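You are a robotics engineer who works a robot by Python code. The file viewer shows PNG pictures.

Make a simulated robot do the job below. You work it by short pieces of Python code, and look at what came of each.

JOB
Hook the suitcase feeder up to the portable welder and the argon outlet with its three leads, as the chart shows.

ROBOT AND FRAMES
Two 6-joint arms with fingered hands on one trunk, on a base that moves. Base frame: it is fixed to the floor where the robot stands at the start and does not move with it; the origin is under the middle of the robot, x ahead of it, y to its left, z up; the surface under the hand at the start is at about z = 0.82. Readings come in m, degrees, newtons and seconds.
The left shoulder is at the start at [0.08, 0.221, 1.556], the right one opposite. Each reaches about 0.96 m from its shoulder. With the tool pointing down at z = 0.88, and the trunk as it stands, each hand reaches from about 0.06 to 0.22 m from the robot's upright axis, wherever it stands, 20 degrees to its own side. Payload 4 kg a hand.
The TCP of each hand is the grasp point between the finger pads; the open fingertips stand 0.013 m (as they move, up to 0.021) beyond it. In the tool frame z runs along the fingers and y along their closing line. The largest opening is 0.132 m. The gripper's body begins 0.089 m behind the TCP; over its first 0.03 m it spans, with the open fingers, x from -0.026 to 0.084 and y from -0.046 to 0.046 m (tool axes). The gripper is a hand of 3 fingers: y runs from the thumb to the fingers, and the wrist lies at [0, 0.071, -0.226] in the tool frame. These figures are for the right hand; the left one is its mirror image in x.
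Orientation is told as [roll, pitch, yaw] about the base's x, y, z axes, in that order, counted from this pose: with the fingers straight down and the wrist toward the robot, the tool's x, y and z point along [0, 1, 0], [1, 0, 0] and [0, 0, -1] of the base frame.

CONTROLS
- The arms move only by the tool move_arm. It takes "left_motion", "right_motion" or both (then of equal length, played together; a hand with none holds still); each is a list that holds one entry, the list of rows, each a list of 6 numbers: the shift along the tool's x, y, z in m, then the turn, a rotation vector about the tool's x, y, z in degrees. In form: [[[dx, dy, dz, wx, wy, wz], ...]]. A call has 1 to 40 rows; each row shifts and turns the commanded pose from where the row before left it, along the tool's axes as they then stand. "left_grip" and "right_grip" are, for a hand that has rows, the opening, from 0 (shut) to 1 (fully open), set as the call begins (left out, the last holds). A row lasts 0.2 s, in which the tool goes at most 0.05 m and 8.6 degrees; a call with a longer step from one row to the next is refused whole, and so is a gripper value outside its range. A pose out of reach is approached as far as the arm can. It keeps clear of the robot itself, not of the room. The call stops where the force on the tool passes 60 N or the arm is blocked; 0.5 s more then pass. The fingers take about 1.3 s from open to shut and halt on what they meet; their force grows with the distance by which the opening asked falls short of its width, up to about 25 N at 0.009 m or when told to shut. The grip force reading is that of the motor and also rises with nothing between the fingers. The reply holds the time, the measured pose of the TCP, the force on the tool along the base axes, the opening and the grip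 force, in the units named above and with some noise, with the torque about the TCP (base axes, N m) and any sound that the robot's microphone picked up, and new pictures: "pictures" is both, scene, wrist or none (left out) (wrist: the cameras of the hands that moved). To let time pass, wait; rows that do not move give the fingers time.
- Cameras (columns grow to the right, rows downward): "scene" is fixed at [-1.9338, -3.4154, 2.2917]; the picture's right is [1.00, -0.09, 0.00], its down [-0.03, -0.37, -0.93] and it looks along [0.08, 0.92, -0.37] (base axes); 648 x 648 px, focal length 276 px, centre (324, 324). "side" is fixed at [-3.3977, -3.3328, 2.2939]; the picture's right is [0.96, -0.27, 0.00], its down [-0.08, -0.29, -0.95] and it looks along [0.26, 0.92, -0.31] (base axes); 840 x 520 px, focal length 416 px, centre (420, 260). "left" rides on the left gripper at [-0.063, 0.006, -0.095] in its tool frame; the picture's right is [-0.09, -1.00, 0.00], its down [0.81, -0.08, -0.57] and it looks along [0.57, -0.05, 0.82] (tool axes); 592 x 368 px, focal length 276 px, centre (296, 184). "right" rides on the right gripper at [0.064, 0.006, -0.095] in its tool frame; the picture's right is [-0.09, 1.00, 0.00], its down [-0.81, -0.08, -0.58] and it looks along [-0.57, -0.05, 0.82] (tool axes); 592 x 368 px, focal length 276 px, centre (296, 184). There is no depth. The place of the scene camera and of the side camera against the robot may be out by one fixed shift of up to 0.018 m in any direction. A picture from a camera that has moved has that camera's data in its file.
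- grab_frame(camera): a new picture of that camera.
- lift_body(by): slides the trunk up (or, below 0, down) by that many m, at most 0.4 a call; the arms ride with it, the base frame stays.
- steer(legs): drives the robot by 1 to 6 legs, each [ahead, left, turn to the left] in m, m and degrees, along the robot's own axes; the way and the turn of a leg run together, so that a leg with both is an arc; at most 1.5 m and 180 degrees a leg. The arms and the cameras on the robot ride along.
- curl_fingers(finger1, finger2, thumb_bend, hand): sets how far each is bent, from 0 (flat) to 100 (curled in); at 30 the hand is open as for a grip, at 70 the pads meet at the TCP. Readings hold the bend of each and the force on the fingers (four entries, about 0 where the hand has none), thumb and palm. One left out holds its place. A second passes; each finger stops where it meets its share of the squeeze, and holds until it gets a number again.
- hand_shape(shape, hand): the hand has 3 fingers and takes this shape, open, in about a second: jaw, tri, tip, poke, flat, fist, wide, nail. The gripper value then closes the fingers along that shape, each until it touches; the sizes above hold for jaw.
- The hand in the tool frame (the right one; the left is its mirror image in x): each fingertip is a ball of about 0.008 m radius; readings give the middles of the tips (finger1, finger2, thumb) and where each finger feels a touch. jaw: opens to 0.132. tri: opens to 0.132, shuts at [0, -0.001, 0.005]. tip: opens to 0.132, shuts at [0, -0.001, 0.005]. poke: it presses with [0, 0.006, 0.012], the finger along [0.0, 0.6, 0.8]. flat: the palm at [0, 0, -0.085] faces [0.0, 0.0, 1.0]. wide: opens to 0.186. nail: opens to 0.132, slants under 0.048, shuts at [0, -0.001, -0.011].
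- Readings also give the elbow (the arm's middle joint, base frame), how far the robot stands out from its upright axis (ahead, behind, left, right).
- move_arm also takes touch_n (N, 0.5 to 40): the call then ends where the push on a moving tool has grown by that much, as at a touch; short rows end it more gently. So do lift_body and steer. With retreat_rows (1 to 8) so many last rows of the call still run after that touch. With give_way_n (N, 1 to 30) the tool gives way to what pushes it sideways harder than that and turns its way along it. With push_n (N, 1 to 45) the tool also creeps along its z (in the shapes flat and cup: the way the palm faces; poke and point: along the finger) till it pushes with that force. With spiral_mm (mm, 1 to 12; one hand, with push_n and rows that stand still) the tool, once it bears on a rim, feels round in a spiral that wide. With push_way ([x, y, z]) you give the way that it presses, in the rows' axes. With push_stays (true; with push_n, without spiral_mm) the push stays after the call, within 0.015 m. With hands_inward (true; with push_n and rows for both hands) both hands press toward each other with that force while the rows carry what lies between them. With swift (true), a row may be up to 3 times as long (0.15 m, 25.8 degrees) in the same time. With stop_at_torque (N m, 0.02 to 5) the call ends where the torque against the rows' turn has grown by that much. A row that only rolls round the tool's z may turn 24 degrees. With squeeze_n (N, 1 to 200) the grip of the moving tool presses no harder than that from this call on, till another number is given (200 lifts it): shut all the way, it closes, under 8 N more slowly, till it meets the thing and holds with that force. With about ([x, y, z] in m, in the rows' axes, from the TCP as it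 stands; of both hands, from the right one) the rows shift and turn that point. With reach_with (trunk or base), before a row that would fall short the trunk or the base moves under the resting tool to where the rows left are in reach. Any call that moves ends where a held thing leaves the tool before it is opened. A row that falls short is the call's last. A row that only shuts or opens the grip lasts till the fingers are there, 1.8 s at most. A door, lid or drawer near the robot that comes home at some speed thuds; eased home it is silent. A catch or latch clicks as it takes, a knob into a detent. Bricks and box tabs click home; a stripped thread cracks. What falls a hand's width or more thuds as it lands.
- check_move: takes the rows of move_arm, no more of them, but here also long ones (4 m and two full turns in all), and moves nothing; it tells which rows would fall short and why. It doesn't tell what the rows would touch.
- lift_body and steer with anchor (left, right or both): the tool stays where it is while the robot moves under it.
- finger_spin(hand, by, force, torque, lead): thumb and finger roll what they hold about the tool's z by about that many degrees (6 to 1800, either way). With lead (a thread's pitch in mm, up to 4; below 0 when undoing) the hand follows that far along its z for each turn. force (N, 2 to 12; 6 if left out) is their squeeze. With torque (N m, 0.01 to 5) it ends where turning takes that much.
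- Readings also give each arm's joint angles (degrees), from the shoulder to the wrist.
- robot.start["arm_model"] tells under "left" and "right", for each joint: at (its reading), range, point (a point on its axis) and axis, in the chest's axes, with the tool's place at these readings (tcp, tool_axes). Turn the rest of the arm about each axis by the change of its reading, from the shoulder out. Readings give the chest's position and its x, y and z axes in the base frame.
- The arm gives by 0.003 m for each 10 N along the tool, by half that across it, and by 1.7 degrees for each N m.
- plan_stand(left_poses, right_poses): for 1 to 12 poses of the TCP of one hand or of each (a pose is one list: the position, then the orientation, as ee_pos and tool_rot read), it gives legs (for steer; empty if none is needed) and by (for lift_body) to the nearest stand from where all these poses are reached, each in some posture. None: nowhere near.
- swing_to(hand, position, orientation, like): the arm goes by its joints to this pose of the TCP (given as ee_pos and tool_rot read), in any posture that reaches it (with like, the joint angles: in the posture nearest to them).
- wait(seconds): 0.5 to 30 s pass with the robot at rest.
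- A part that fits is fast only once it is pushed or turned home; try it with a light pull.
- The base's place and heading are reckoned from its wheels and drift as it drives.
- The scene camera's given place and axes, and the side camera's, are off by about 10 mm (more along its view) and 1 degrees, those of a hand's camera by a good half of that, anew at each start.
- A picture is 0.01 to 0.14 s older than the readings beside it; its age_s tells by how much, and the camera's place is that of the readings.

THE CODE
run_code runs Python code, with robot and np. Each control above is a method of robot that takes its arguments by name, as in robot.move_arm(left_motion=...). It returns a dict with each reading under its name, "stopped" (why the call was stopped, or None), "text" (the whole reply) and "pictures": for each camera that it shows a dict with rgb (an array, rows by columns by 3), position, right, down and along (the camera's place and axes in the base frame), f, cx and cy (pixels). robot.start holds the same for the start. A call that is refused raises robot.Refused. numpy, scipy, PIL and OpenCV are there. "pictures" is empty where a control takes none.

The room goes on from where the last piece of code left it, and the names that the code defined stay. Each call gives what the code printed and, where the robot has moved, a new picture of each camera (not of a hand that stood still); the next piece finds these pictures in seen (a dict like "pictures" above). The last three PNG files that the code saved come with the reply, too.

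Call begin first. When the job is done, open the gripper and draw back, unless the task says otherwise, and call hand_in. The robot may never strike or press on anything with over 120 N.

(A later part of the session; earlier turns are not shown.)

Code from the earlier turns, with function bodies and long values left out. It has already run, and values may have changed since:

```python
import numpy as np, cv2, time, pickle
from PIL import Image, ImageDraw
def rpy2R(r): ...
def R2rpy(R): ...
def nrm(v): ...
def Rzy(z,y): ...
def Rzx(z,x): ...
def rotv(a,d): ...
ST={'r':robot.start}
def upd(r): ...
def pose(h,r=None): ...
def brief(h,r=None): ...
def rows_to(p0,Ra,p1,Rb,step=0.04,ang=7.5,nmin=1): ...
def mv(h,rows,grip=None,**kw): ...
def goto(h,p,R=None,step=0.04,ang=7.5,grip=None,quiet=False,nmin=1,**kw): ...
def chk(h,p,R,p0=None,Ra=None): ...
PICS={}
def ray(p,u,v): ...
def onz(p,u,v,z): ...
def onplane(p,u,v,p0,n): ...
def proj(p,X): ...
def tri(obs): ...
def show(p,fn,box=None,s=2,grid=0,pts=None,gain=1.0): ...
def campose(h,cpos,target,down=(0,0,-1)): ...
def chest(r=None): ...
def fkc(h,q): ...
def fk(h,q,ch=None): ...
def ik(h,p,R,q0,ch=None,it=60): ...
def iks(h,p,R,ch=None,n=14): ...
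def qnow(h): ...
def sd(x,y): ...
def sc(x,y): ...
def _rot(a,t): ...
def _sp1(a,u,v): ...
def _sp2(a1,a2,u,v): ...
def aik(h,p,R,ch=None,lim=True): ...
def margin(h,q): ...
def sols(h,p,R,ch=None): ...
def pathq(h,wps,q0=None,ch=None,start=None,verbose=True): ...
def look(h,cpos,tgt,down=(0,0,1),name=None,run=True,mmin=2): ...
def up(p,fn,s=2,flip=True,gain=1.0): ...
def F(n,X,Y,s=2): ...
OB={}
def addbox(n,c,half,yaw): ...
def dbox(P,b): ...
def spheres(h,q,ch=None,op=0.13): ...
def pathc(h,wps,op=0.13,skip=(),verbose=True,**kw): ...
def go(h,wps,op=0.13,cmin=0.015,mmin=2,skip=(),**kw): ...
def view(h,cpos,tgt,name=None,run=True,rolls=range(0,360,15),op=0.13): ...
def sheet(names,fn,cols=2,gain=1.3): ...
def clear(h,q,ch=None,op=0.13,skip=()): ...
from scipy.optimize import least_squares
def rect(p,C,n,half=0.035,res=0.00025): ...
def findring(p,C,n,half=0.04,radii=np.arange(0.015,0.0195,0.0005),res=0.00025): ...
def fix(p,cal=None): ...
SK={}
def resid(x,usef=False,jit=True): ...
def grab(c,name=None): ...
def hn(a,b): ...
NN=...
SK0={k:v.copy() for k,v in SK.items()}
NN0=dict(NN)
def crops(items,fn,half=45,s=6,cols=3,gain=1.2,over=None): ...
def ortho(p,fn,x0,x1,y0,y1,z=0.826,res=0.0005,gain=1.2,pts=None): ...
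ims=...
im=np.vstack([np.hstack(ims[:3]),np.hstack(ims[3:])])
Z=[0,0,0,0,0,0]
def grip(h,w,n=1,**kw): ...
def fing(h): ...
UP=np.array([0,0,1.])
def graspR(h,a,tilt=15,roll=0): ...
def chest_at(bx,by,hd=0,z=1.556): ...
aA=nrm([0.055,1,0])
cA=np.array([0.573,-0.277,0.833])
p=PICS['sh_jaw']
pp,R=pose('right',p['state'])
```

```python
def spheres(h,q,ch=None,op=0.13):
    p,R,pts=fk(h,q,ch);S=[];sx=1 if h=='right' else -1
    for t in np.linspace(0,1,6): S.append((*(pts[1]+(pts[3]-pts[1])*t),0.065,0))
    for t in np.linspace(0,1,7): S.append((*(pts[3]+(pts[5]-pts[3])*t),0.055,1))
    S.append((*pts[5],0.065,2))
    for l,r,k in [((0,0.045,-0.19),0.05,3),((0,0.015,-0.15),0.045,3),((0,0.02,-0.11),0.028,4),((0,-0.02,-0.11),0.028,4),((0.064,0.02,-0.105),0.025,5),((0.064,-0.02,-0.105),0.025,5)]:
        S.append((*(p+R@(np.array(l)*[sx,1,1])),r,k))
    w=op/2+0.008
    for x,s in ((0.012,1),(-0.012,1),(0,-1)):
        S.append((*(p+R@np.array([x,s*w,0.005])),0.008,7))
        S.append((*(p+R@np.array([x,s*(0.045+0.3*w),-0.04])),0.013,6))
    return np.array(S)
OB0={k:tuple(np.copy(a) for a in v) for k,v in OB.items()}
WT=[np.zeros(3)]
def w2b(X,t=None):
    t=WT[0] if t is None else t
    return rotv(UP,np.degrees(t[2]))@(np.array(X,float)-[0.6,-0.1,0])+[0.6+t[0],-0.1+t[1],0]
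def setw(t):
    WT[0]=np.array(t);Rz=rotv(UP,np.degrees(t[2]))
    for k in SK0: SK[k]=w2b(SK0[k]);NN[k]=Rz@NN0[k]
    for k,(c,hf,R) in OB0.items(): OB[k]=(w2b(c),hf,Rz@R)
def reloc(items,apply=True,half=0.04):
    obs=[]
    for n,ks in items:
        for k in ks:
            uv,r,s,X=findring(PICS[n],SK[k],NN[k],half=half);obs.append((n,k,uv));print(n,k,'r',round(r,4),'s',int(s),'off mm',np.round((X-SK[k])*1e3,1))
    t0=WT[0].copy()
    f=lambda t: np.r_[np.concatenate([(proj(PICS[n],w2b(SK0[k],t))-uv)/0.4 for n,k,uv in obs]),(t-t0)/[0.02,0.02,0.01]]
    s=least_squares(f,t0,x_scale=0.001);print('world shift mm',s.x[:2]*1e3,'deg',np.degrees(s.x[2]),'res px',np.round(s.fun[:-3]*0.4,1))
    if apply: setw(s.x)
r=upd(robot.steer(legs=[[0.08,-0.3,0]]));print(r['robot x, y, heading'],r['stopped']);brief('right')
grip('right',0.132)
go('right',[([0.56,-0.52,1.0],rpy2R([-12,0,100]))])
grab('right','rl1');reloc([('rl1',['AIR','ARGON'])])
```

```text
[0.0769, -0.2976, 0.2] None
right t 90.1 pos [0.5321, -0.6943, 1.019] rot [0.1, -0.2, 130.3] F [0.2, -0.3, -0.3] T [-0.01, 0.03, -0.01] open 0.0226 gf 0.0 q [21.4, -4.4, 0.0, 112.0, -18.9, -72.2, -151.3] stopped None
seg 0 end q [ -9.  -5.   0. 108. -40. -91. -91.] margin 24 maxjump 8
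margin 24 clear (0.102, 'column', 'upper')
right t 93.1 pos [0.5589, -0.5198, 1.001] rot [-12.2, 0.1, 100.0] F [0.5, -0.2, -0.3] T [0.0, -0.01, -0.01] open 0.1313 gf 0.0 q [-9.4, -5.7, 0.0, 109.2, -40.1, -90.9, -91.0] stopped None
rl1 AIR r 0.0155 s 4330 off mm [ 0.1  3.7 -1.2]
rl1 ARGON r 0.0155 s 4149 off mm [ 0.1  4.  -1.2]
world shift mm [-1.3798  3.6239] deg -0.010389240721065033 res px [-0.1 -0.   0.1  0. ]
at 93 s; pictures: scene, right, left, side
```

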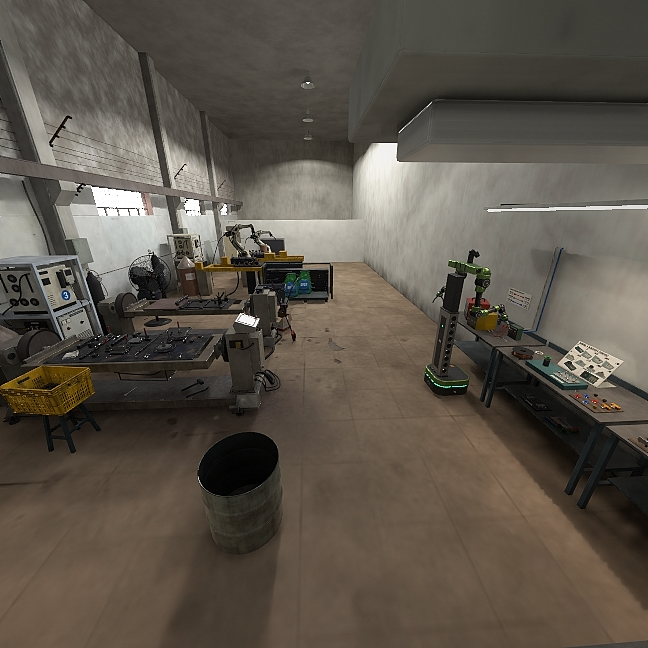

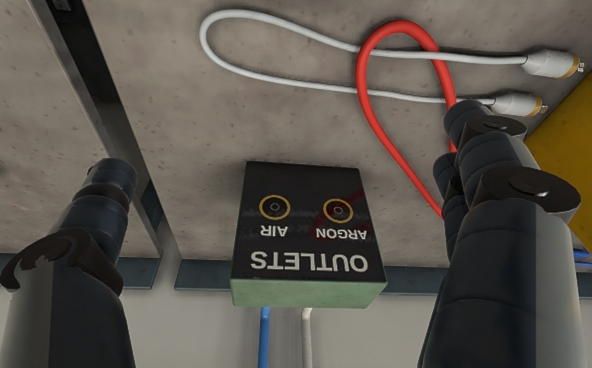

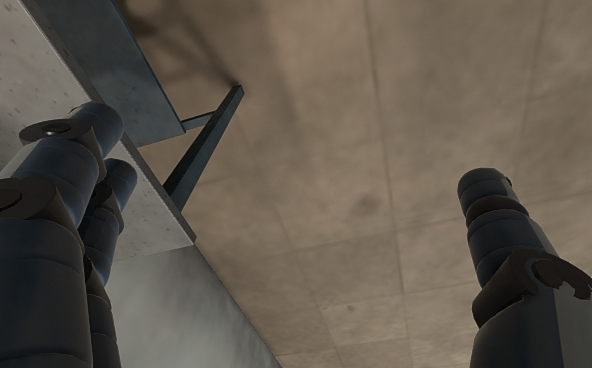

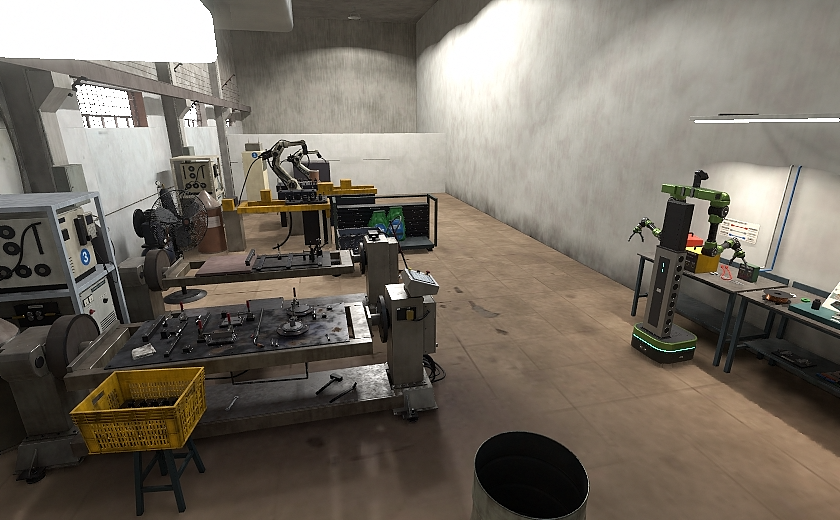

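```python
h5=r'''
# plug profile: (s along axis from the collar face, radius)
PROF={'grey':dict(r=0.011,L=0.034,cone=0.0125,rc=0.0045,tip=0.014,tw=0.013,th=0.007,col=0.006)}
def circ(C,a,r,n=40):
    e1=nrm(np.cross(a,[0.01,0.02,1.]));e2=np.cross(a,e1);t=np.linspace(0,2*np.pi,n)
    return C+r*(np.cos(t)[:,None]*e1+np.sin(t)[:,None]*e2)
def wire(kind,C,a,w=None,cam=None):
    P=PROF[kind];a=nrm(a);C=np.array(C,float)
    L=[circ(C,a,P['r']),circ(C-a*P['col'],a,P['r']),circ(C-a*P['L'],a,P['r']),circ(C-a*(P['L']+P['cone']),a,P['rc'])]
    if 'tw' in P and w is not None:
        w=nrm(w-a*(a@w));v=np.cross(a,w);cs=[w*P['tw']/2*i+v*P['th']/2*j for i,j in((1,1),(1,-1),(-1,-1),(-1,1),(1,1))]
        L.append(np.array([C+a*P['tip']+c for c in cs]))
        for c in cs[:4]: L.append(np.array([C+c,C+a*P['tip']+c]))
    else:
        L.append(np.array([C,C+a*P['tip']]));L.append(circ(C+a*P['tip'],a,P.get('rt',0.003)))
    return L
'''
open('h5.py','w').write(h5);exec(h5)
CA=w2b([0.5755,-0.2535,0.831]);aA=nrm([0.055,1,0])
R=graspR('right',aA);c=CA-aA*0.0235
grip('right',0.05)
go('right',[([0.55,-0.40,0.96],graspR('right',[0.6,0.8,0])),(c+[0,-0.012,0.05],R)],op=0.05)
grab('right','pa1')
crops([('pa1',CA-aA*0.015),('rl1',CA-aA*0.015)],'a.png',half=50,s=6,cols=2,over=wire('grey',CA,aA,UP))
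```

```text
seg 0 end q [ -20.  -10.    0.  105.  -29.  -64. -112.] margin 27 maxjump 3
seg 1 end q [ -27.    2.    0.   80.  -14.  -41. -137.] margin 35 maxjump 4
margin 27 clear (0.045, 'table', 'tip')
right t 96.8 pos [0.5494, -0.3985, 0.9602] rot [-15.1, -0.2, 142.9] F [0.0, 0.4, -1.0] T [0.01, 0.04, 0.0] open 0.0501 gf 0.0 q [-20.4, -9.9, 0.0, 105.9, -29.0, -64.6, -111.3] stopped None
right t 98.5 pos [0.5731, -0.2872, 0.8816] rot [-14.8, 0.1, 177.3] F [1.0, -0.1, 0.5] T [0.01, 0.03, 0.01] open 0.0501 gf 0.1 q [-27.0, 1.1, 0.0, 81.5, -13.4, -41.7, -137.7] stopped None
at 98 s; pictures: scene, right, side, a.png
```

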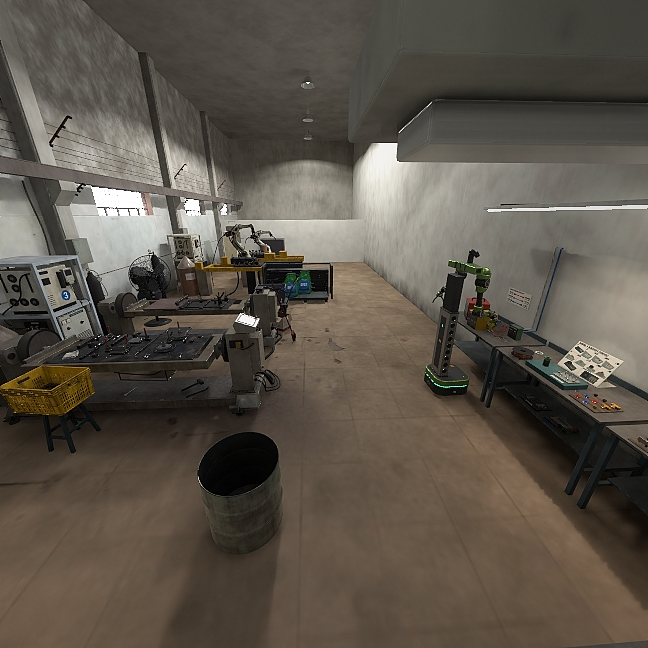

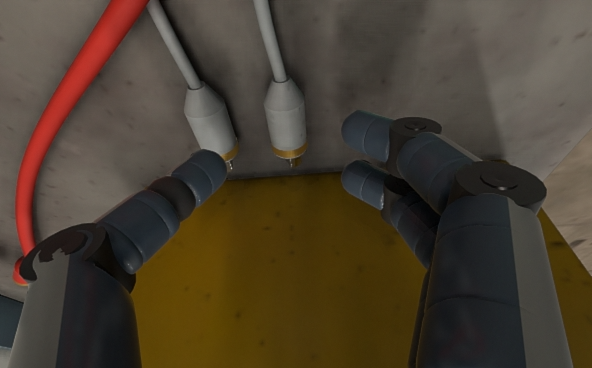

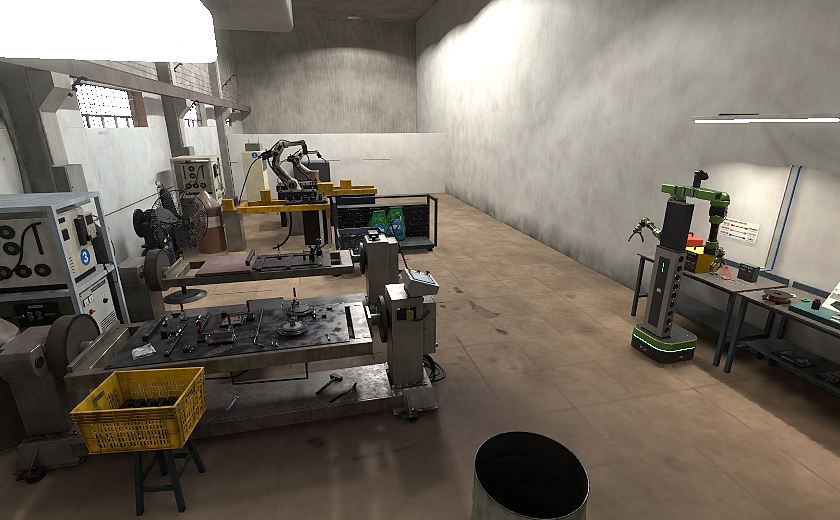

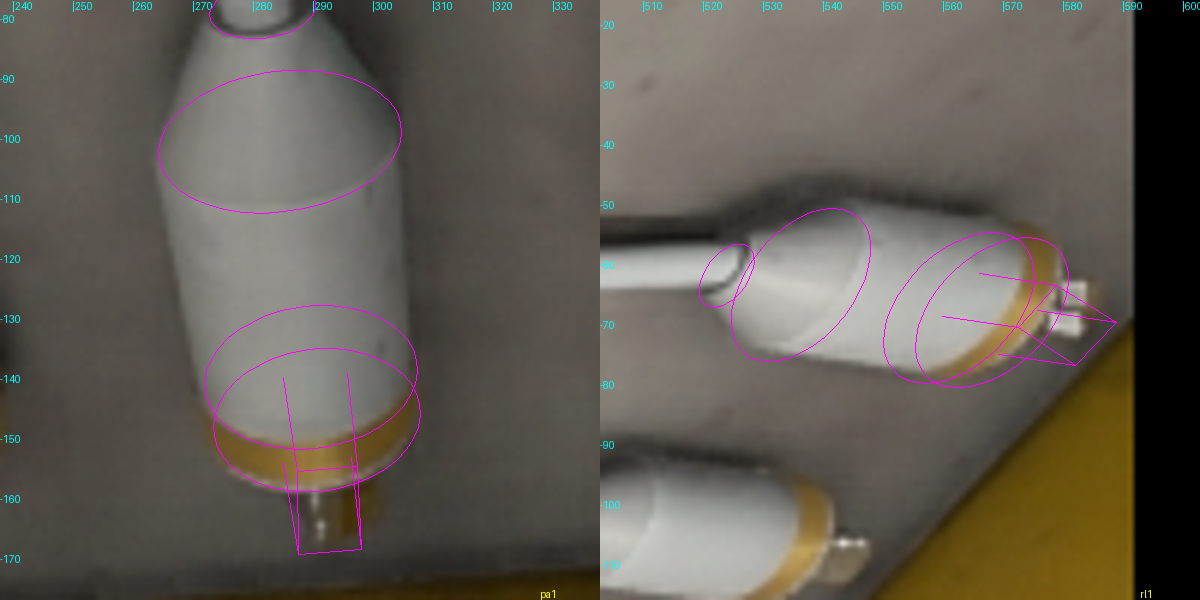

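```python
grip('right',0.033)
tcp=c-R[:,2]*0.005
goto('right',tcp+[0,0,0.015],R,step=0.02)
r=goto('right',tcp+[0,0,-0.004],R,step=0.003,touch_n=2.5)
fing('right');print(r['text'])
pp,RR=pose('right');print([pp+RR@np.array(t) for t in r['right_fingertips']])
```

```text
right t 100.7 pos [0.5713, -0.2747, 0.8504] rot [-15.2, 0.0, 176.6] F [0.1, -0.6, -0.3] T [-0.04, 0.02, 0.0] open 0.0315 gf 0.1 q [-28.6, 3.2, 0.0, 73.6, -17.0, -36.6, -132.0] stopped None
right t 102.5 pos [0.5738, -0.2713, 0.8381] rot [-15.2, -0.1, 176.6] F [0.6, 0.4, 0.6] T [-0.01, 0.04, 0.02] open 0.0313 gf 0.0 q [-28.6, 4.3, 0.0, 70.1, -17.9, -34.4, -130.9] stopped stopped in row 6 (right hand): the force on the tool changed by as much as was asked; the commanded pose now lies on the row's line, as far along as the tool got
right jaw open 0.0313 bend [60.0, 60.0, 60.0] tips [[0.0118, 0.0235, 0.0053], [-0.0118, 0.0241, 0.0058], [-0.0002, -0.0248, 0.0038]] ff [0.3, 0.1, 0.1, 0.0, 0.0, 0.0] gf 0.0
time: 102.5
left_ee_pos: [0.1574, 0.3635, 1.0464]
left_tool_rot: [-0.4, 0.2, -24.6]
left_contact_force: [0.1, -0.5, -0.1]
left_ft_torque: [-0.03, 0.02, 0.01]
left_opening: 0.1316
left_grasp_force: 0.1
left_shape: jaw
left_bend: [30.0, 30.0, 30.0]
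left_finger forces: [0.0, 0.0, 0.0, 0.0, 0.0, 0.0]
left_fingertips: [[-0.0118, 0.0737, 0.0042], [0.0115, 0.074, 0.0058], [0.0002, -0.0748, 0.0033]]
left_joint angles: [80.8, 6.3, 0.0, 104.4, -38.7, -96.3, -115.3]
left_elbow: [0.1706, 0.0022, 1.1904]
right_ee_pos: [0.5738, -0.2713, 0.8381]
right_tool_rot: [-15.2, -0.1, 176.6]
right_contact_force: [0.6, 0.4, 0.6]
right_ft_torque: [-0.01, 0.04, 0.02]
right_opening: 0.0313
right_grasp_force: 0.0
right_shape: jaw
right_bend: [60.0, 60.0, 60.0]
right_finger forces: [0.3, 0.1, 0.1, 0.0, 0.0, 0.0]
right_fingertips: [[0.0118, 0.0235, 0.0053], [-0.0118, 0.0241, 0.0058], [-0.0002, -0.0248, 0.0038]]
right_joint angles: [-28.6, 4.3, 0.0, 70.1, -17.9, -34.4, -130.9]
right_elbow: [0.2198, -0.484, 1.1855]
right joints allow a turn about the tool's z of: [330.0, -20.0]
trunk travel left (down, up): [-0.809, 0.031]
robot x, y, heading: [0.0769, -0.2974, 0.2]
stands out: [0.56, 0.29, 0.703, 0.316]
chest position: [0.0804, -0.2942, 1.555]
chest axes: [[1.0, 0.007, -0.0015], [-0.007, 1.0, -0.0013], [0.0015, 0.0013, 1.0]]
stopped in row 6 (right hand): the force on the tool changed by as much as was asked; the commanded pose now lies on the row's line, as far along as the tool got
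[array([ 0.5497, -0.2799,  0.8299]), array([ 0.5505, -0.257 ,  0.8356]), array([ 0.5986, -0.2716,  0.8344])]
at 102 s; pictures: scene, right, side
```

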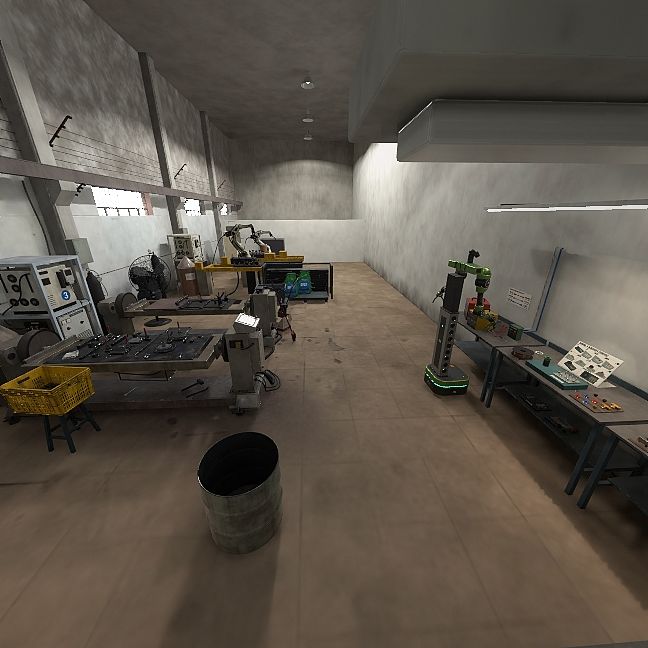

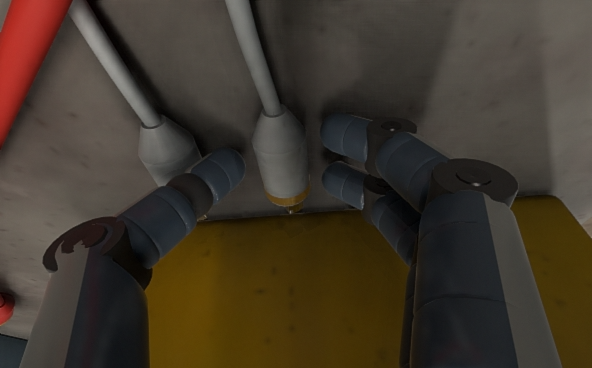

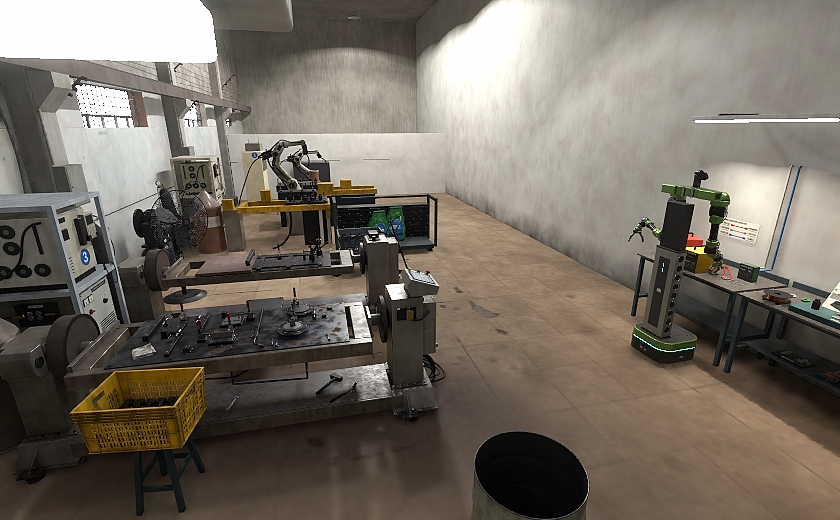

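```python
r=grip('right',0.0,n=1,squeeze_n=15);fing('right');brief('right')
grab('right','h0')
pp,RR=pose('right')
goto('right',pp+[0,-0.005,0.04],step=0.008);fing('right')
grab('right','h1')
sheet(['h0','h1'],'a.png')
```

```text
right jaw open 0.0174 bend [65.0, 65.0, 65.0] tips [[0.0117, 0.0175, 0.0043], [-0.0124, 0.016, 0.0051], [0.0006, -0.016, 0.0024]] ff [6.6, 6.2, 0.0, 0.1, 12.4, 0.0] gf 14.5
    right_touch [[0.0125, 0.0105, 0.0053], [-0.0106, 0.0096, 0.0065], [-0.0007, -0.0101, 0.005]]
right t 103.8 pos [0.5733, -0.2742, 0.8386] rot [-15.2, 0.0, 176.6] F [0.1, -0.3, -1.1] T [0.0, 0.0, 0.01] open 0.0174 gf 14.5 q [-28.4, 4.3, 0.0, 70.2, -17.7, -34.3, -131.2] stopped None
right t 105.5 pos [0.5731, -0.2795, 0.8802] rot [-15.2, 0.0, 176.6] F [-0.2, 0.3, -0.7] T [0.02, 0.03, -0.03] open 0.0175 gf 14.9 q [-27.8, 1.7, 0.0, 80.2, -14.5, -41.3, -135.5] stopped None
right jaw open 0.0175 bend [65.0, 65.0, 65.0] tips [[0.0117, 0.0175, 0.0043], [-0.0124, 0.016, 0.0051], [0.0006, -0.016, 0.0024]] ff [6.5, 6.6, 0.0, 0.0, 12.5, 0.0] gf 14.9
    right_touch [[0.0123, 0.0109, 0.0048], [-0.0111, 0.0092, 0.007], [-0.0002, -0.0095, 0.0056]]
at 105 s; pictures: scene, right, side, a.png
```

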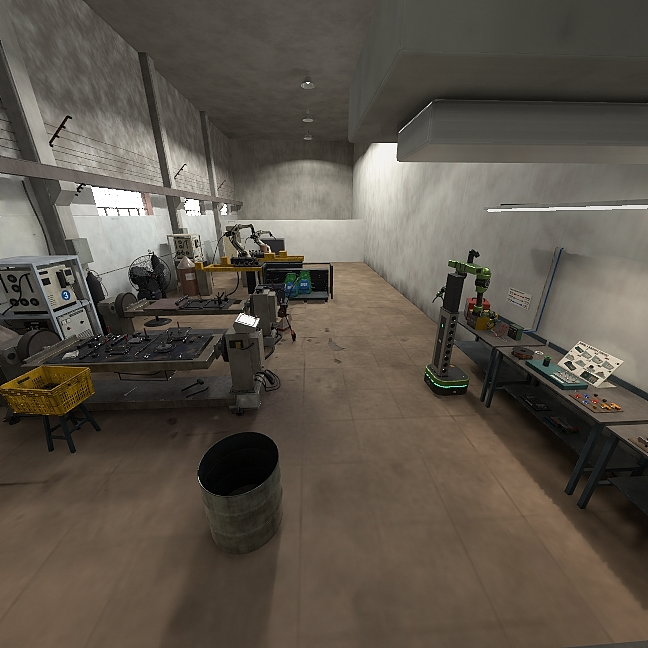

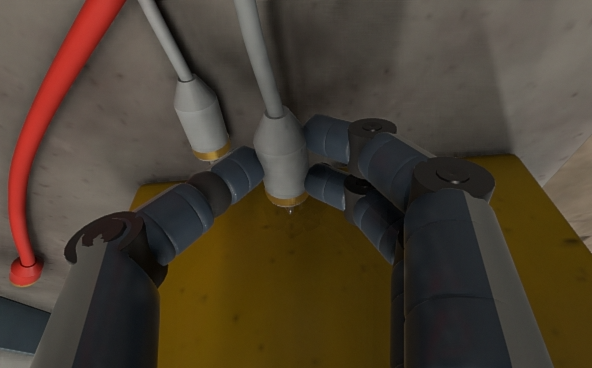

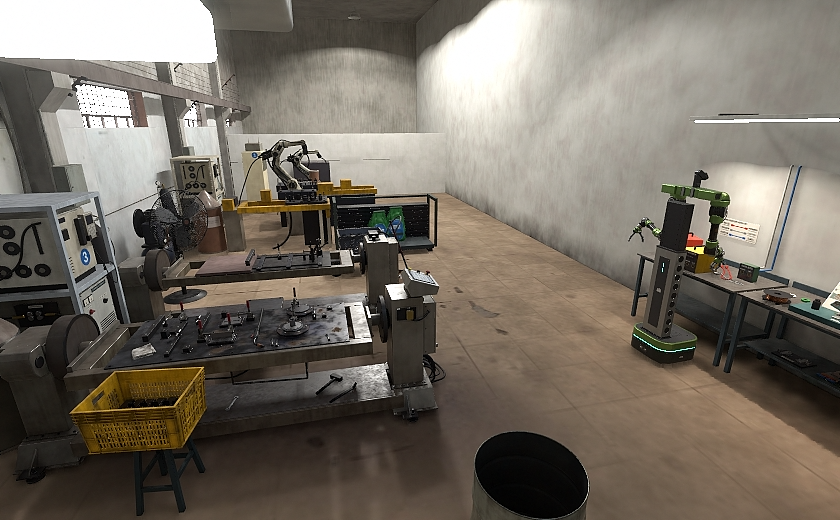

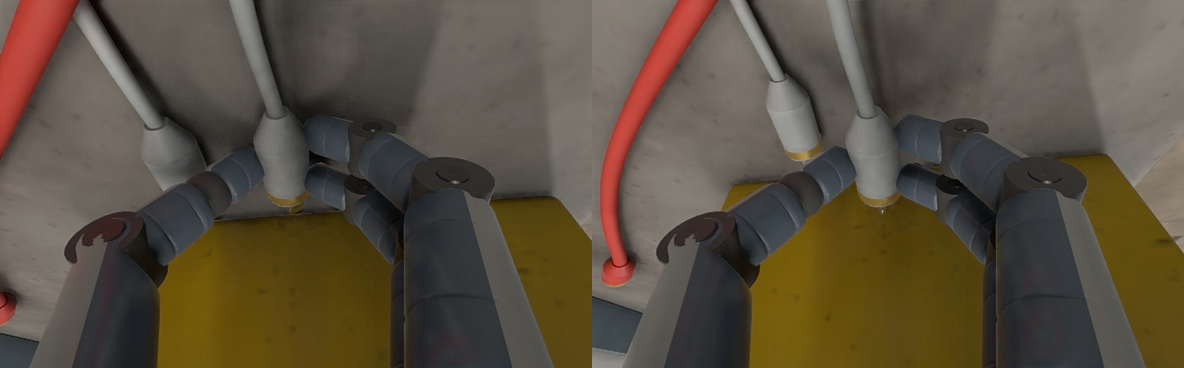

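```python
aT=nrm([0.72,0.69,0]);cT=w2b([0.70,-0.337,0.831]);RT=graspR('right',aT)
go('right',[([0.60,-0.305,0.905],graspR('right',[0.25,0.97,0])),(cT+[0,0,0.06],RT)],op=0.022,step=0.02,ang=5)
fing('right');p=grab('right','h2')
ortho(p,'a.png',0.55,0.85,-0.5,-0.18,res=0.0004,pts=[cT])
```

```text
seg 0 end q [ -25.    3.    0.   83.  -20.  -48. -126.] margin 41 maxjump 5
seg 1 end q [-23.  20.   0.  58. -40. -56. -89.] margin 51 maxjump 6
margin 41 clear (0.029, 'grn', 'knuckle')
right t 106.6 pos [0.6002, -0.3027, 0.9025] rot [-14.8, 0.1, 165.8] F [1.4, 0.5, 0.3] T [0.01, 0.0, 0.0] open 0.0175 gf 14.9 q [-25.5, 2.9, 0.0, 83.0, -20.8, -47.9, -125.8] stopped None
right t 108.6 pos [0.6989, -0.336, 0.889] rot [-14.8, -0.2, 134.0] F [0.4, 0.0, -0.3] T [-0.01, 0.0, -0.02] open 0.0175 gf 15.0 q [-22.6, 18.7, 0.0, 60.0, -39.2, -56.5, -89.8] stopped None
right jaw open 0.0175 bend [65.0, 66.0, 65.0] tips [[0.0117, 0.0175, 0.0043], [-0.0126, 0.0146, 0.005], [0.0001, -0.0155, 0.0042]] ff [6.2, 7.1, 0.1, 0.1, 13.0, 0.0] gf 15.0
    right_touch [[0.0123, 0.0112, 0.0053], [-0.0109, 0.0098, 0.0072], [0.0002, -0.0108, 0.005]]
at 109 s; pictures: scene, right, side, a.png
```

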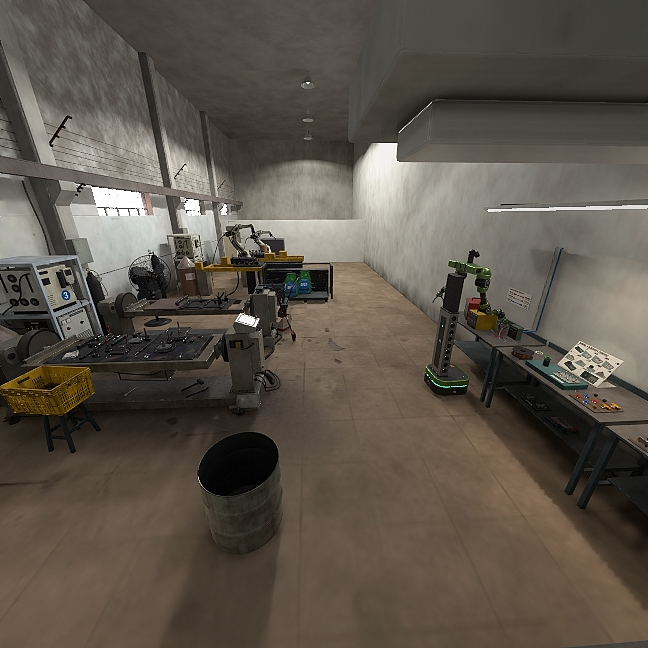

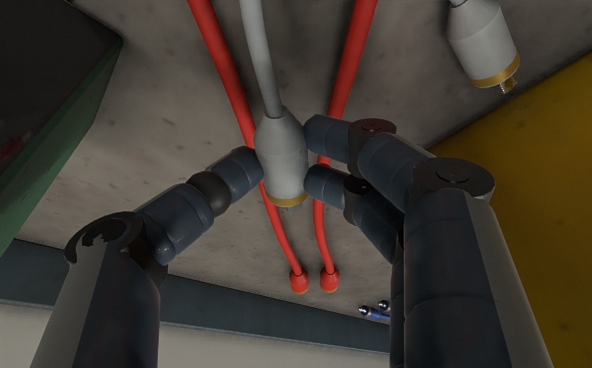

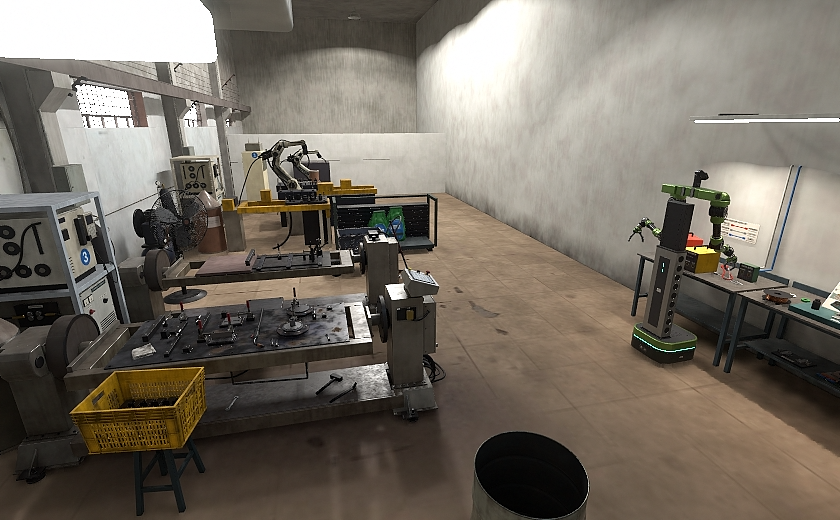

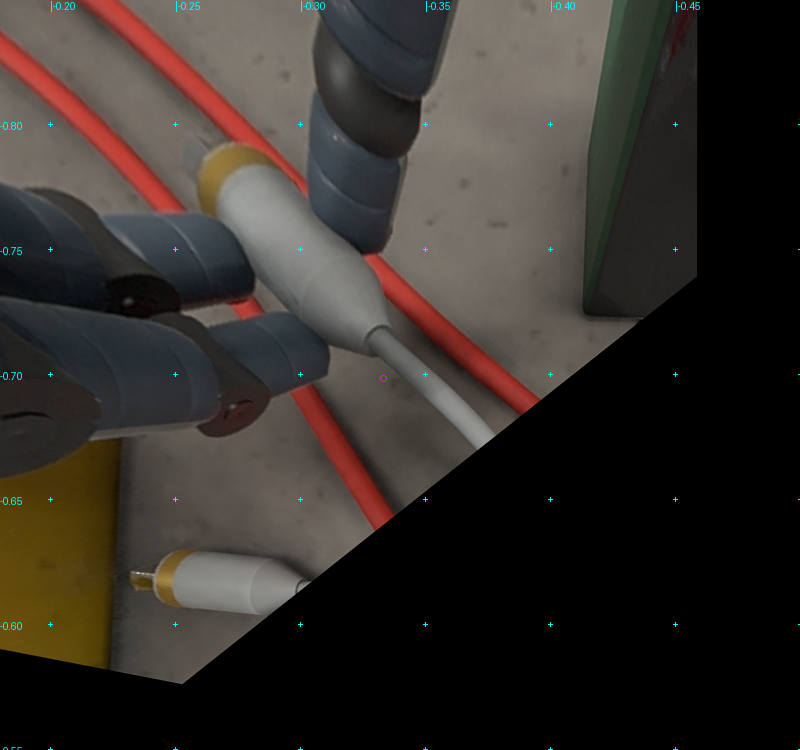

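```python
cT=np.array([0.688,-0.346,0.831]);RT=graspR('right',nrm([0.75,0.66,0]))
tcp=cT-RT[:,2]*0.007
goto('right',tcp+[0,0,0.02],RT,step=0.015)
r=goto('right',tcp+[0,0,0.001],RT,step=0.003,touch_n=2.5);fing('right')
grip('right',0.032);fing('right')
pp,RR=pose('right');goto('right',pp-RR[:,2]*0.07,step=0.015)
grip('right',0.132)
go('right',[([0.62,-0.40,1.0],graspR('right',[0.75,0.66,0],0))])
p=view('right',[0.54,-0.42,1.18],[0.66,-0.38,0.82],'t4')
ortho(p,'a.png',0.40,0.95,-0.7,-0.1,res=0.0006)
```

```text
right t 109.8 pos [0.6866, -0.3452, 0.8608] rot [-15.0, 0.0, 131.5] F [-0.2, 0.7, -0.4] T [0.02, 0.0, -0.01] open 0.0174 gf 15.2 q [-22.6, 18.2, 0.0, 55.5, -42.5, -54.2, -83.4] stopped None
right t 112.5 pos [0.6871, -0.3479, 0.8389] rot [-14.8, 0.1, 131.1] F [0.3, 0.3, 0.4] T [-0.02, -0.03, -0.03] open 0.0175 gf 14.9 q [-22.4, 20.4, 0.0, 48.1, -45.3, -50.6, -78.6] stopped stopped in row 8 (right hand): the force on the tool changed by as much as was asked; the commanded pose now lies on the row's line, as far along as the tool got
right jaw open 0.0175 bend [65.0, 66.0, 65.0] tips [[0.0117, 0.0175, 0.0043], [-0.0126, 0.0146, 0.005], [-0.0002, -0.0168, 0.0033]] ff [6.6, 6.9, 0.0, 0.1, 13.4, 0.0] gf 14.9
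    right_touch [[0.0122, 0.011, 0.0048], [-0.0106, 0.0106, 0.0062], [0.0004, -0.0117, 0.0047]]
right jaw open 0.0327 bend [61.0, 61.0, 60.0] tips [[0.0122, 0.0227, 0.005], [-0.0124, 0.0229, 0.0048], [-0.0001, -0.0261, 0.0048]] ff [0.0, 0.0, 0.1, 0.0, 0.0, 0.0] gf 0.0
right t 115.1 pos [0.6743, -0.3589, 0.9079] rot [-14.9, 0.1, 131.1] F [0.1, 0.3, -0.3] T [-0.02, 0.04, -0.01] open 0.0332 gf 0.0 q [-21.8, 12.5, 0.0, 71.8, -38.2, -62.0, -91.6] stopped None
seg 0 end q [ -21.   10.    0.   91.  -37.  -87. -112.] margin 28 maxjump 5
margin 28 clear (0.009, 'grn', 'tip')
Traceback (most recent call last):
  File "code33", line 9, in <module>
    go('right',[([0.62,-0.40,1.0],graspR('right',[0.75,0.66,0],0))])
    ~~^^^^^^^^^^^^^^^^^^^^^^^^^^^^^^^^^^^^^^^^^^^^^^^^^^^^^^^^^^^^^^
RuntimeError: path refused 28.32954545540241 0.009
at 117 s; pictures: scene, right, side
```

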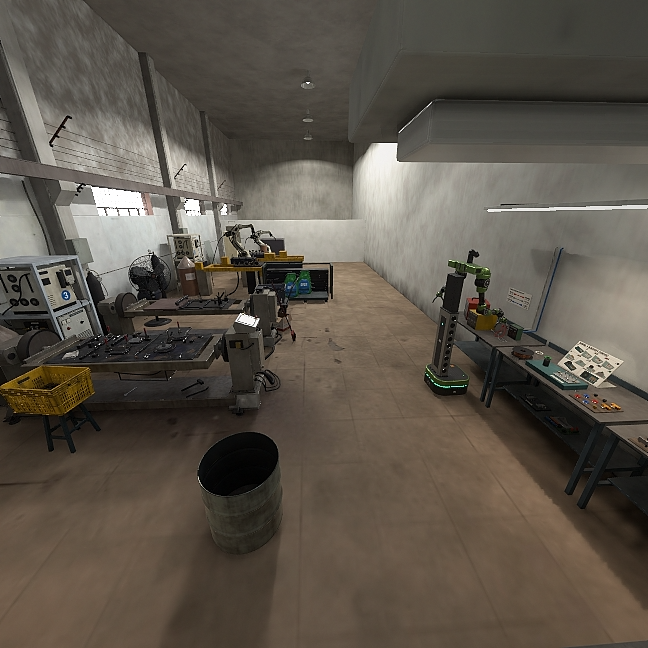

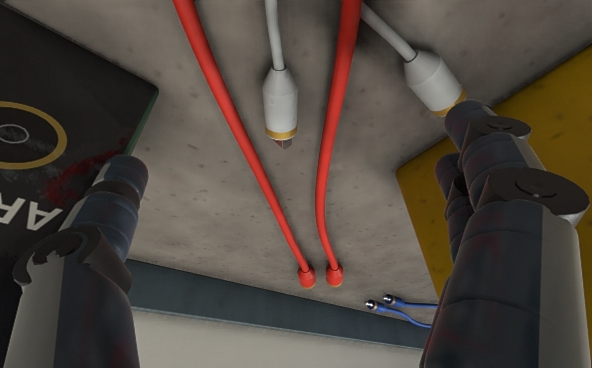

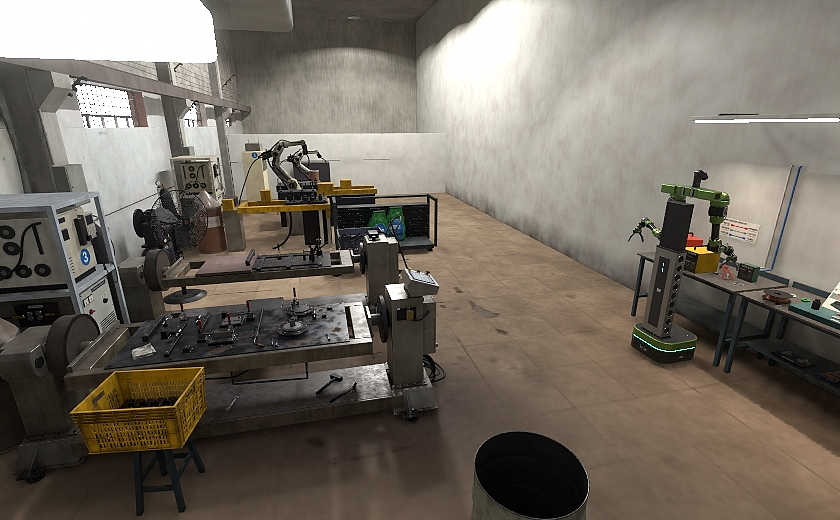

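```python
fing('right');brief('right')
pp,RR=pose('right')
go('right',[(pp+[-0.05,-0.01,0.06],RR)],cmin=0.0)
p=view('right',[0.54,-0.42,1.18],[0.66,-0.38,0.82],'t4')
ortho(p,'a.png',0.40,0.95,-0.7,-0.1,res=0.0006)
```

```text
right jaw open 0.1312 bend [30.0, 30.0, 30.0] tips [[0.0117, 0.0741, 0.0049], [-0.0115, 0.0745, 0.0053], [0.0004, -0.0705, 0.0062]] ff [0.1, 0.0, 0.1, 0.1, 11.7, 0.0] gf 0.1
    right_touch [None, None, [-0.003, -0.0788, 0.0121]]
right t 117.0 pos [0.6709, -0.3556, 0.9075] rot [-14.9, 0.0, 131.3] F [-7.6, 8.8, 0.2] T [0.05, 0.03, 0.11] open 0.1312 gf 0.1 q [-22.0, 12.3, 0.0, 71.8, -37.9, -62.1, -91.7] stopped None
seg 0 end q [-23.   4.   0.  93. -35. -73. -99.] margin 42 maxjump 7
margin 42 clear (0.016, 'grn', 'tip')
right t 118.7 pos [0.621, -0.3696, 0.9659] rot [-14.9, 0.1, 131.0] F [0.9, 0.4, 0.9] T [0.02, 0.04, -0.01] open 0.1313 gf 0.0 q [-23.2, 3.1, 0.0, 93.2, -35.6, -72.7, -98.3] stopped None
view roll 315 margin 25 clear 0.052 [ 0.5751 -0.4098  1.0713] [ 22.2766  11.5327 156.8777]
seg 0 end q [ -33.    6.    0.  102.  -53.  -90. -139.] margin 25 maxjump 4
margin 25 clear (0.052, 'grn', 'tip')
right t 121.2 pos [0.5774, -0.413, 1.0713] rot [21.8, 11.6, 156.7] F [0.1, 0.8, 0.0] T [0.03, 0.0, 0.01] open 0.1313 gf 0.1 q [-32.4, 5.7, 0.0, 103.4, -53.1, -90.0, -139.5] stopped None
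at 121 s; pictures: scene, right, side, a.png
```

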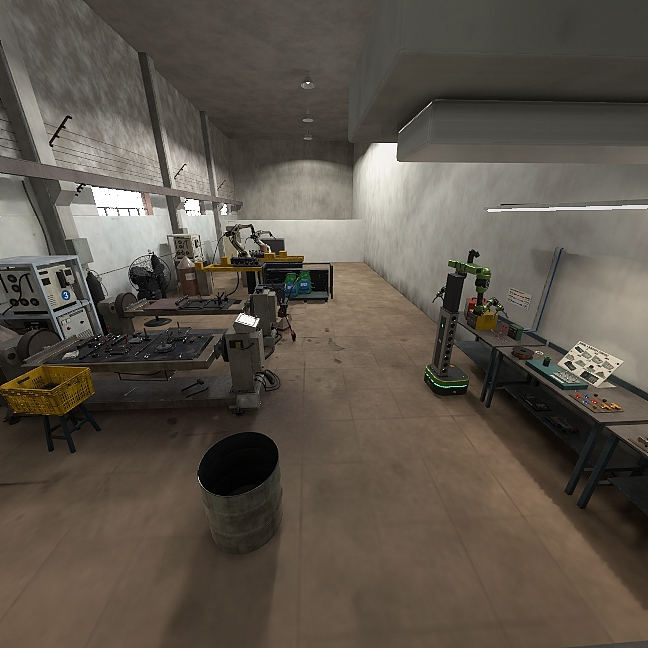

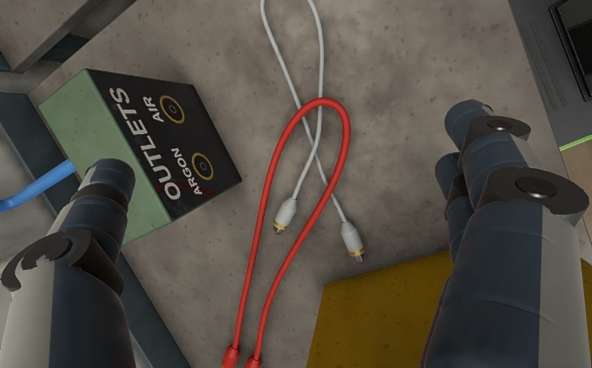

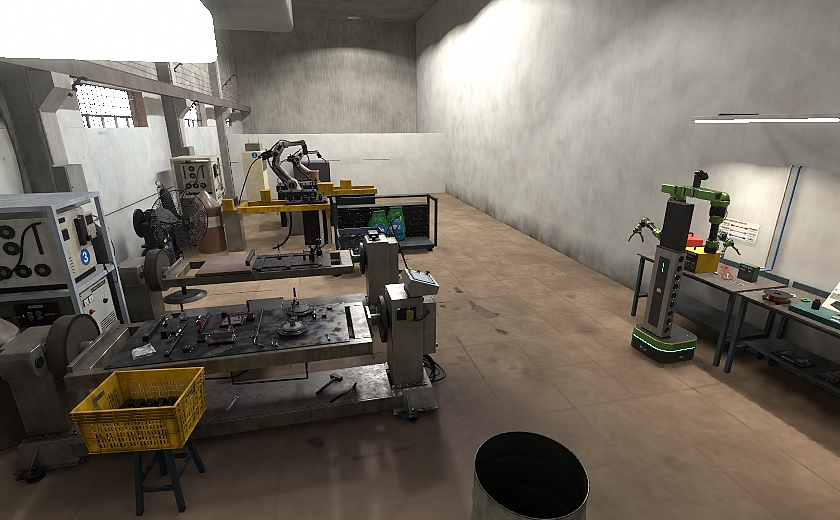

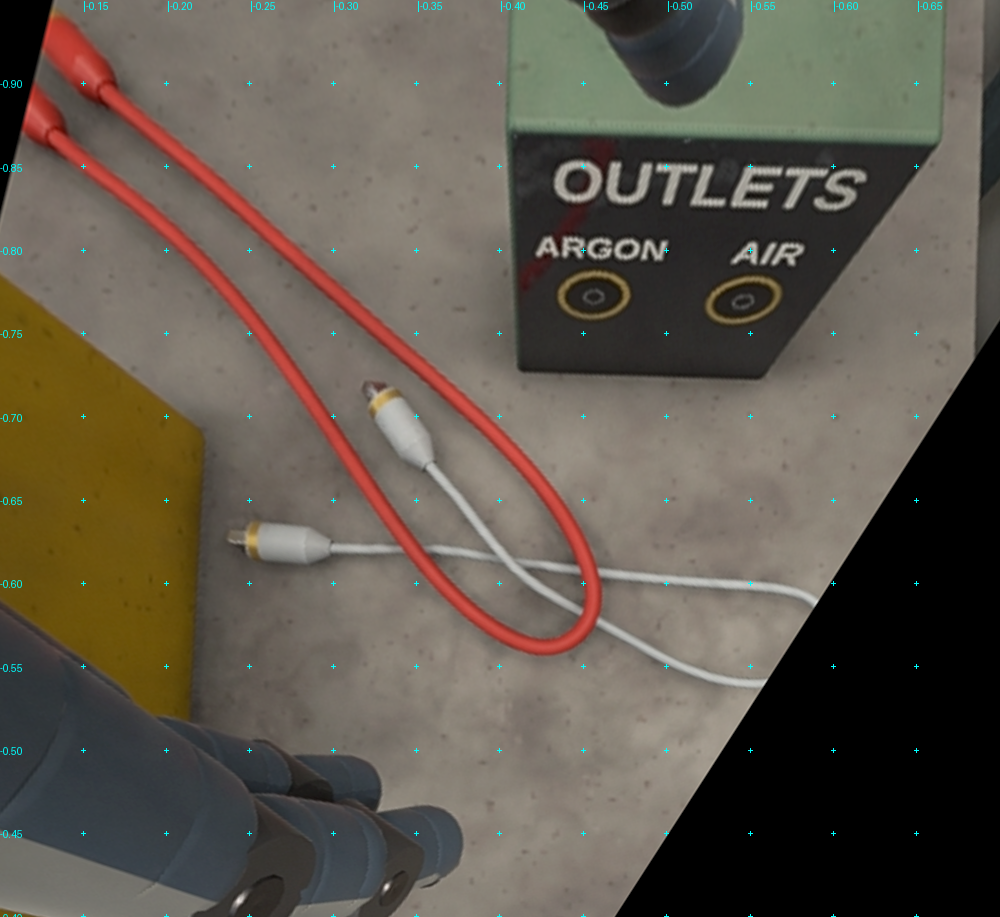

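```python
reloc([('t4',['AIR','ARGON'])],apply=False)
OB0['grn']=(np.array([0.765,-0.491,0.892]),np.array([0.046,0.077,0.072]),rotv(UP,-2.1));setw(WT[0])
a2=nrm([0.72,0.69,0]);c2=np.array([0.915,-0.142,0.836])
def stands(h,poses,bxs,bys,zs,hds=(0,),op=0.035,skip=(7,),top=8):
    out=[]
    for bx in bxs:
      for by in bys:
        for z in zs:
          for hd in hds:
            ch=chest_at(bx,by,hd,z);worst=99;qs=[];cl=(9,)
            for p,R in poses:
                S=[q for q in aik(h,p,R,ch) if q[5]<0]
                if not S: worst=-99;break
                q=max(S,key=lambda q:margin(h,q));c=clear(h,q,ch,op,skip);cl=min(cl,c)
                worst=min(worst,margin(h,q),c[0]*1000,abs(q[5])-5);qs.append(np.round(q).astype(int).tolist())
            if worst>0: out.append((round(worst),(bx,by,z,hd),cl,qs))
    out.sort(key=lambda t:-t[0])
    for o in out[:top]: print(o)
R=graspR('right',a2,12)
stands('right',[(c2+[0,0,0.02],R),(c2+[-0.02,-0.02,0.2],R)],[0.15,0.2,0.25],[-0.3,-0.2,-0.1],[1.556,1.45,1.35,1.25],top=14)
```

```text
t4 AIR r 0.0155 s 3347 off mm [0.1 2.8 6.3]
t4 ARGON r 0.0155 s 3449 off mm [0.1 1.4 6. ]
world shift mm [2.0224 4.1026] deg 0.09077297017326721 res px [ 0.1  0.1 -0.1 -0.1]
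(24, (0.25, -0.2, 1.45, 0), (0.036, 'yel', 'fore'), [[-31, 36, 0, 44, -40, -65, -86], [-30, 31, 0, 83, -36, -91, -108]])
(23, (0.2, -0.1, 1.45, 0), (0.023, 'yelh', 'fore'), [[-20, 37, 0, 43, -38, -58, -95], [-18, 32, 0, 81, -31, -85, -116]])
(15, (0.25, -0.3, 1.35, 0), (0.016, 'yel', 'fore'), [[-38, 47, 0, 42, -40, -77, -86], [-38, 46, 0, 74, -39, -100, -106]])
(15, (0.25, -0.1, 1.45, 0), (0.015, 'yelh', 'fore'), [[-21, 26, 0, 61, -36, -65, -99], [-20, 25, 0, 93, -32, -90, -118]])
(7, (0.2, -0.2, 1.35, 0), (0.007, 'yel', 'fore'), [[-28, 43, 0, 49, -37, -73, -96], [-27, 44, 0, 77, -35, -96, -114]])
(3, (0.15, -0.1, 1.35, 0), (0.003, 'yelh', 'fore'), [[-18, 45, 0, 46, -34, -65, -104], [-17, 46, 0, 75, -30, -90, -121]])
at 121 s; pictures: none, as the robot has not moved
```

```python
print('shelf corner',tri([(PICS['front1'],431,132),(PICS['fr0'],497,96)]))
def opn(h): return ST['r'][h+'_opening']
def drive(bx,by,hd=0,z=None,cmin=0.03,zfirst=False,**kw):
    x,y,h0=ST['r']['robot x, y, heading'];cp,cR=chest();z0=cp[2];z=z0 if z is None else z
    way=[(x,y,h0,z0),(x,y,h0,z) if zfirst else (bx,by,hd,z0),(bx,by,hd,z)];best=(9,)
    for A,B in zip(way[:-1],way[1:]):
        for t in np.linspace(0,1,8):
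            s=np.array(A)*(1-t)+np.array(B)*t
            for h in ('left','right'):
                c=clear(h,qnow(h),chest_at(*s),opn(h))
                if c[1]!='column': best=min(best,c+(h,))
    print('drive clear',best)
    if best[0]<cmin: raise RuntimeError('drive refused')
    def lift():
        if abs(z-z0)>0.004: r=upd(robot.lift_body(by=float(z-z0)));print('lift',r['stopped'],r['chest position'])
    if zfirst: lift()
    d=rotv(UP,-h0)@np.array([bx-x,by-y,0]);legs=[]
    if np.hypot(*d[:2])>0.004: legs.append([float(d[0]),float(d[1]),0])
    if abs(hd-h0)>1.5: legs.append([0,0,float(hd-h0)])
    if legs: r=upd(robot.steer(legs=legs,**kw));print('base',r['robot x, y, heading'],r['stopped'])
    if not zfirst: lift()
go('right',[([0.56,-0.44,1.16],graspR('right',a2,15))])
drive(0.24,-0.2,0,1.45)
brief('right')
grip('right',0.06)
go('right',[(c2+[-0.05,-0.05,0.16],graspR('right',a2,5))],op=0.06)
p=grab('right','r1')
ortho(p,'a.png',0.84,1.0,-0.22,-0.06,z=0.831,res=0.0002)
```

```text
shelf corner (array([ 0.0105, -0.4928,  1.3797]), [array([11. ,  0.9]), array([-11.2,   0.8])])
seg 0 end q [ -15.    0.    0.  131.  -28.  -97. -125.] margin 16 maxjump 3
margin 16 clear (0.103, 'column', 'upper')
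right t 123.0 pos [0.5606, -0.4391, 1.1601] rot [-14.8, 0.2, 133.9] F [-0.2, 0.2, 0.0] T [0.02, 0.0, -0.05] open 0.1313 gf 0.0 q [-15.6, -0.2, 0.0, 131.5, -28.8, -97.5, -125.1] stopped None
drive clear (0.056, 'yel', 'tip', 'right')
base [0.2396, -0.2005, 0.1] None
lift None [0.2428, -0.1983, 1.4495]
right t 126.9 pos [0.7215, -0.3446, 1.0535] rot [-14.8, 0.3, 133.6] F [-0.3, 0.3, 0.6] T [-0.03, 0.02, 0.01] open 0.1313 gf 0.1 q [-15.6, 0.0, 0.0, 131.5, -28.9, -97.6, -125.2] stopped None
seg 0 end q [ -29.   29.    0.   80.  -37.  -92. -111.] margin 17 maxjump 6
margin 17 clear (0.048, 'yel', 'knuckle')
right t 130.7 pos [0.8639, -0.1936, 0.9983] rot [-5.3, -0.2, 133.7] F [0.7, -0.1, -1.0] T [0.0, -0.01, 0.01] open 0.0599 gf 0.0 q [-28.4, 28.6, 0.0, 82.2, -36.9, -93.1, -111.1] stopped None
at 131 s; pictures: scene, right, left, side, a.png
```

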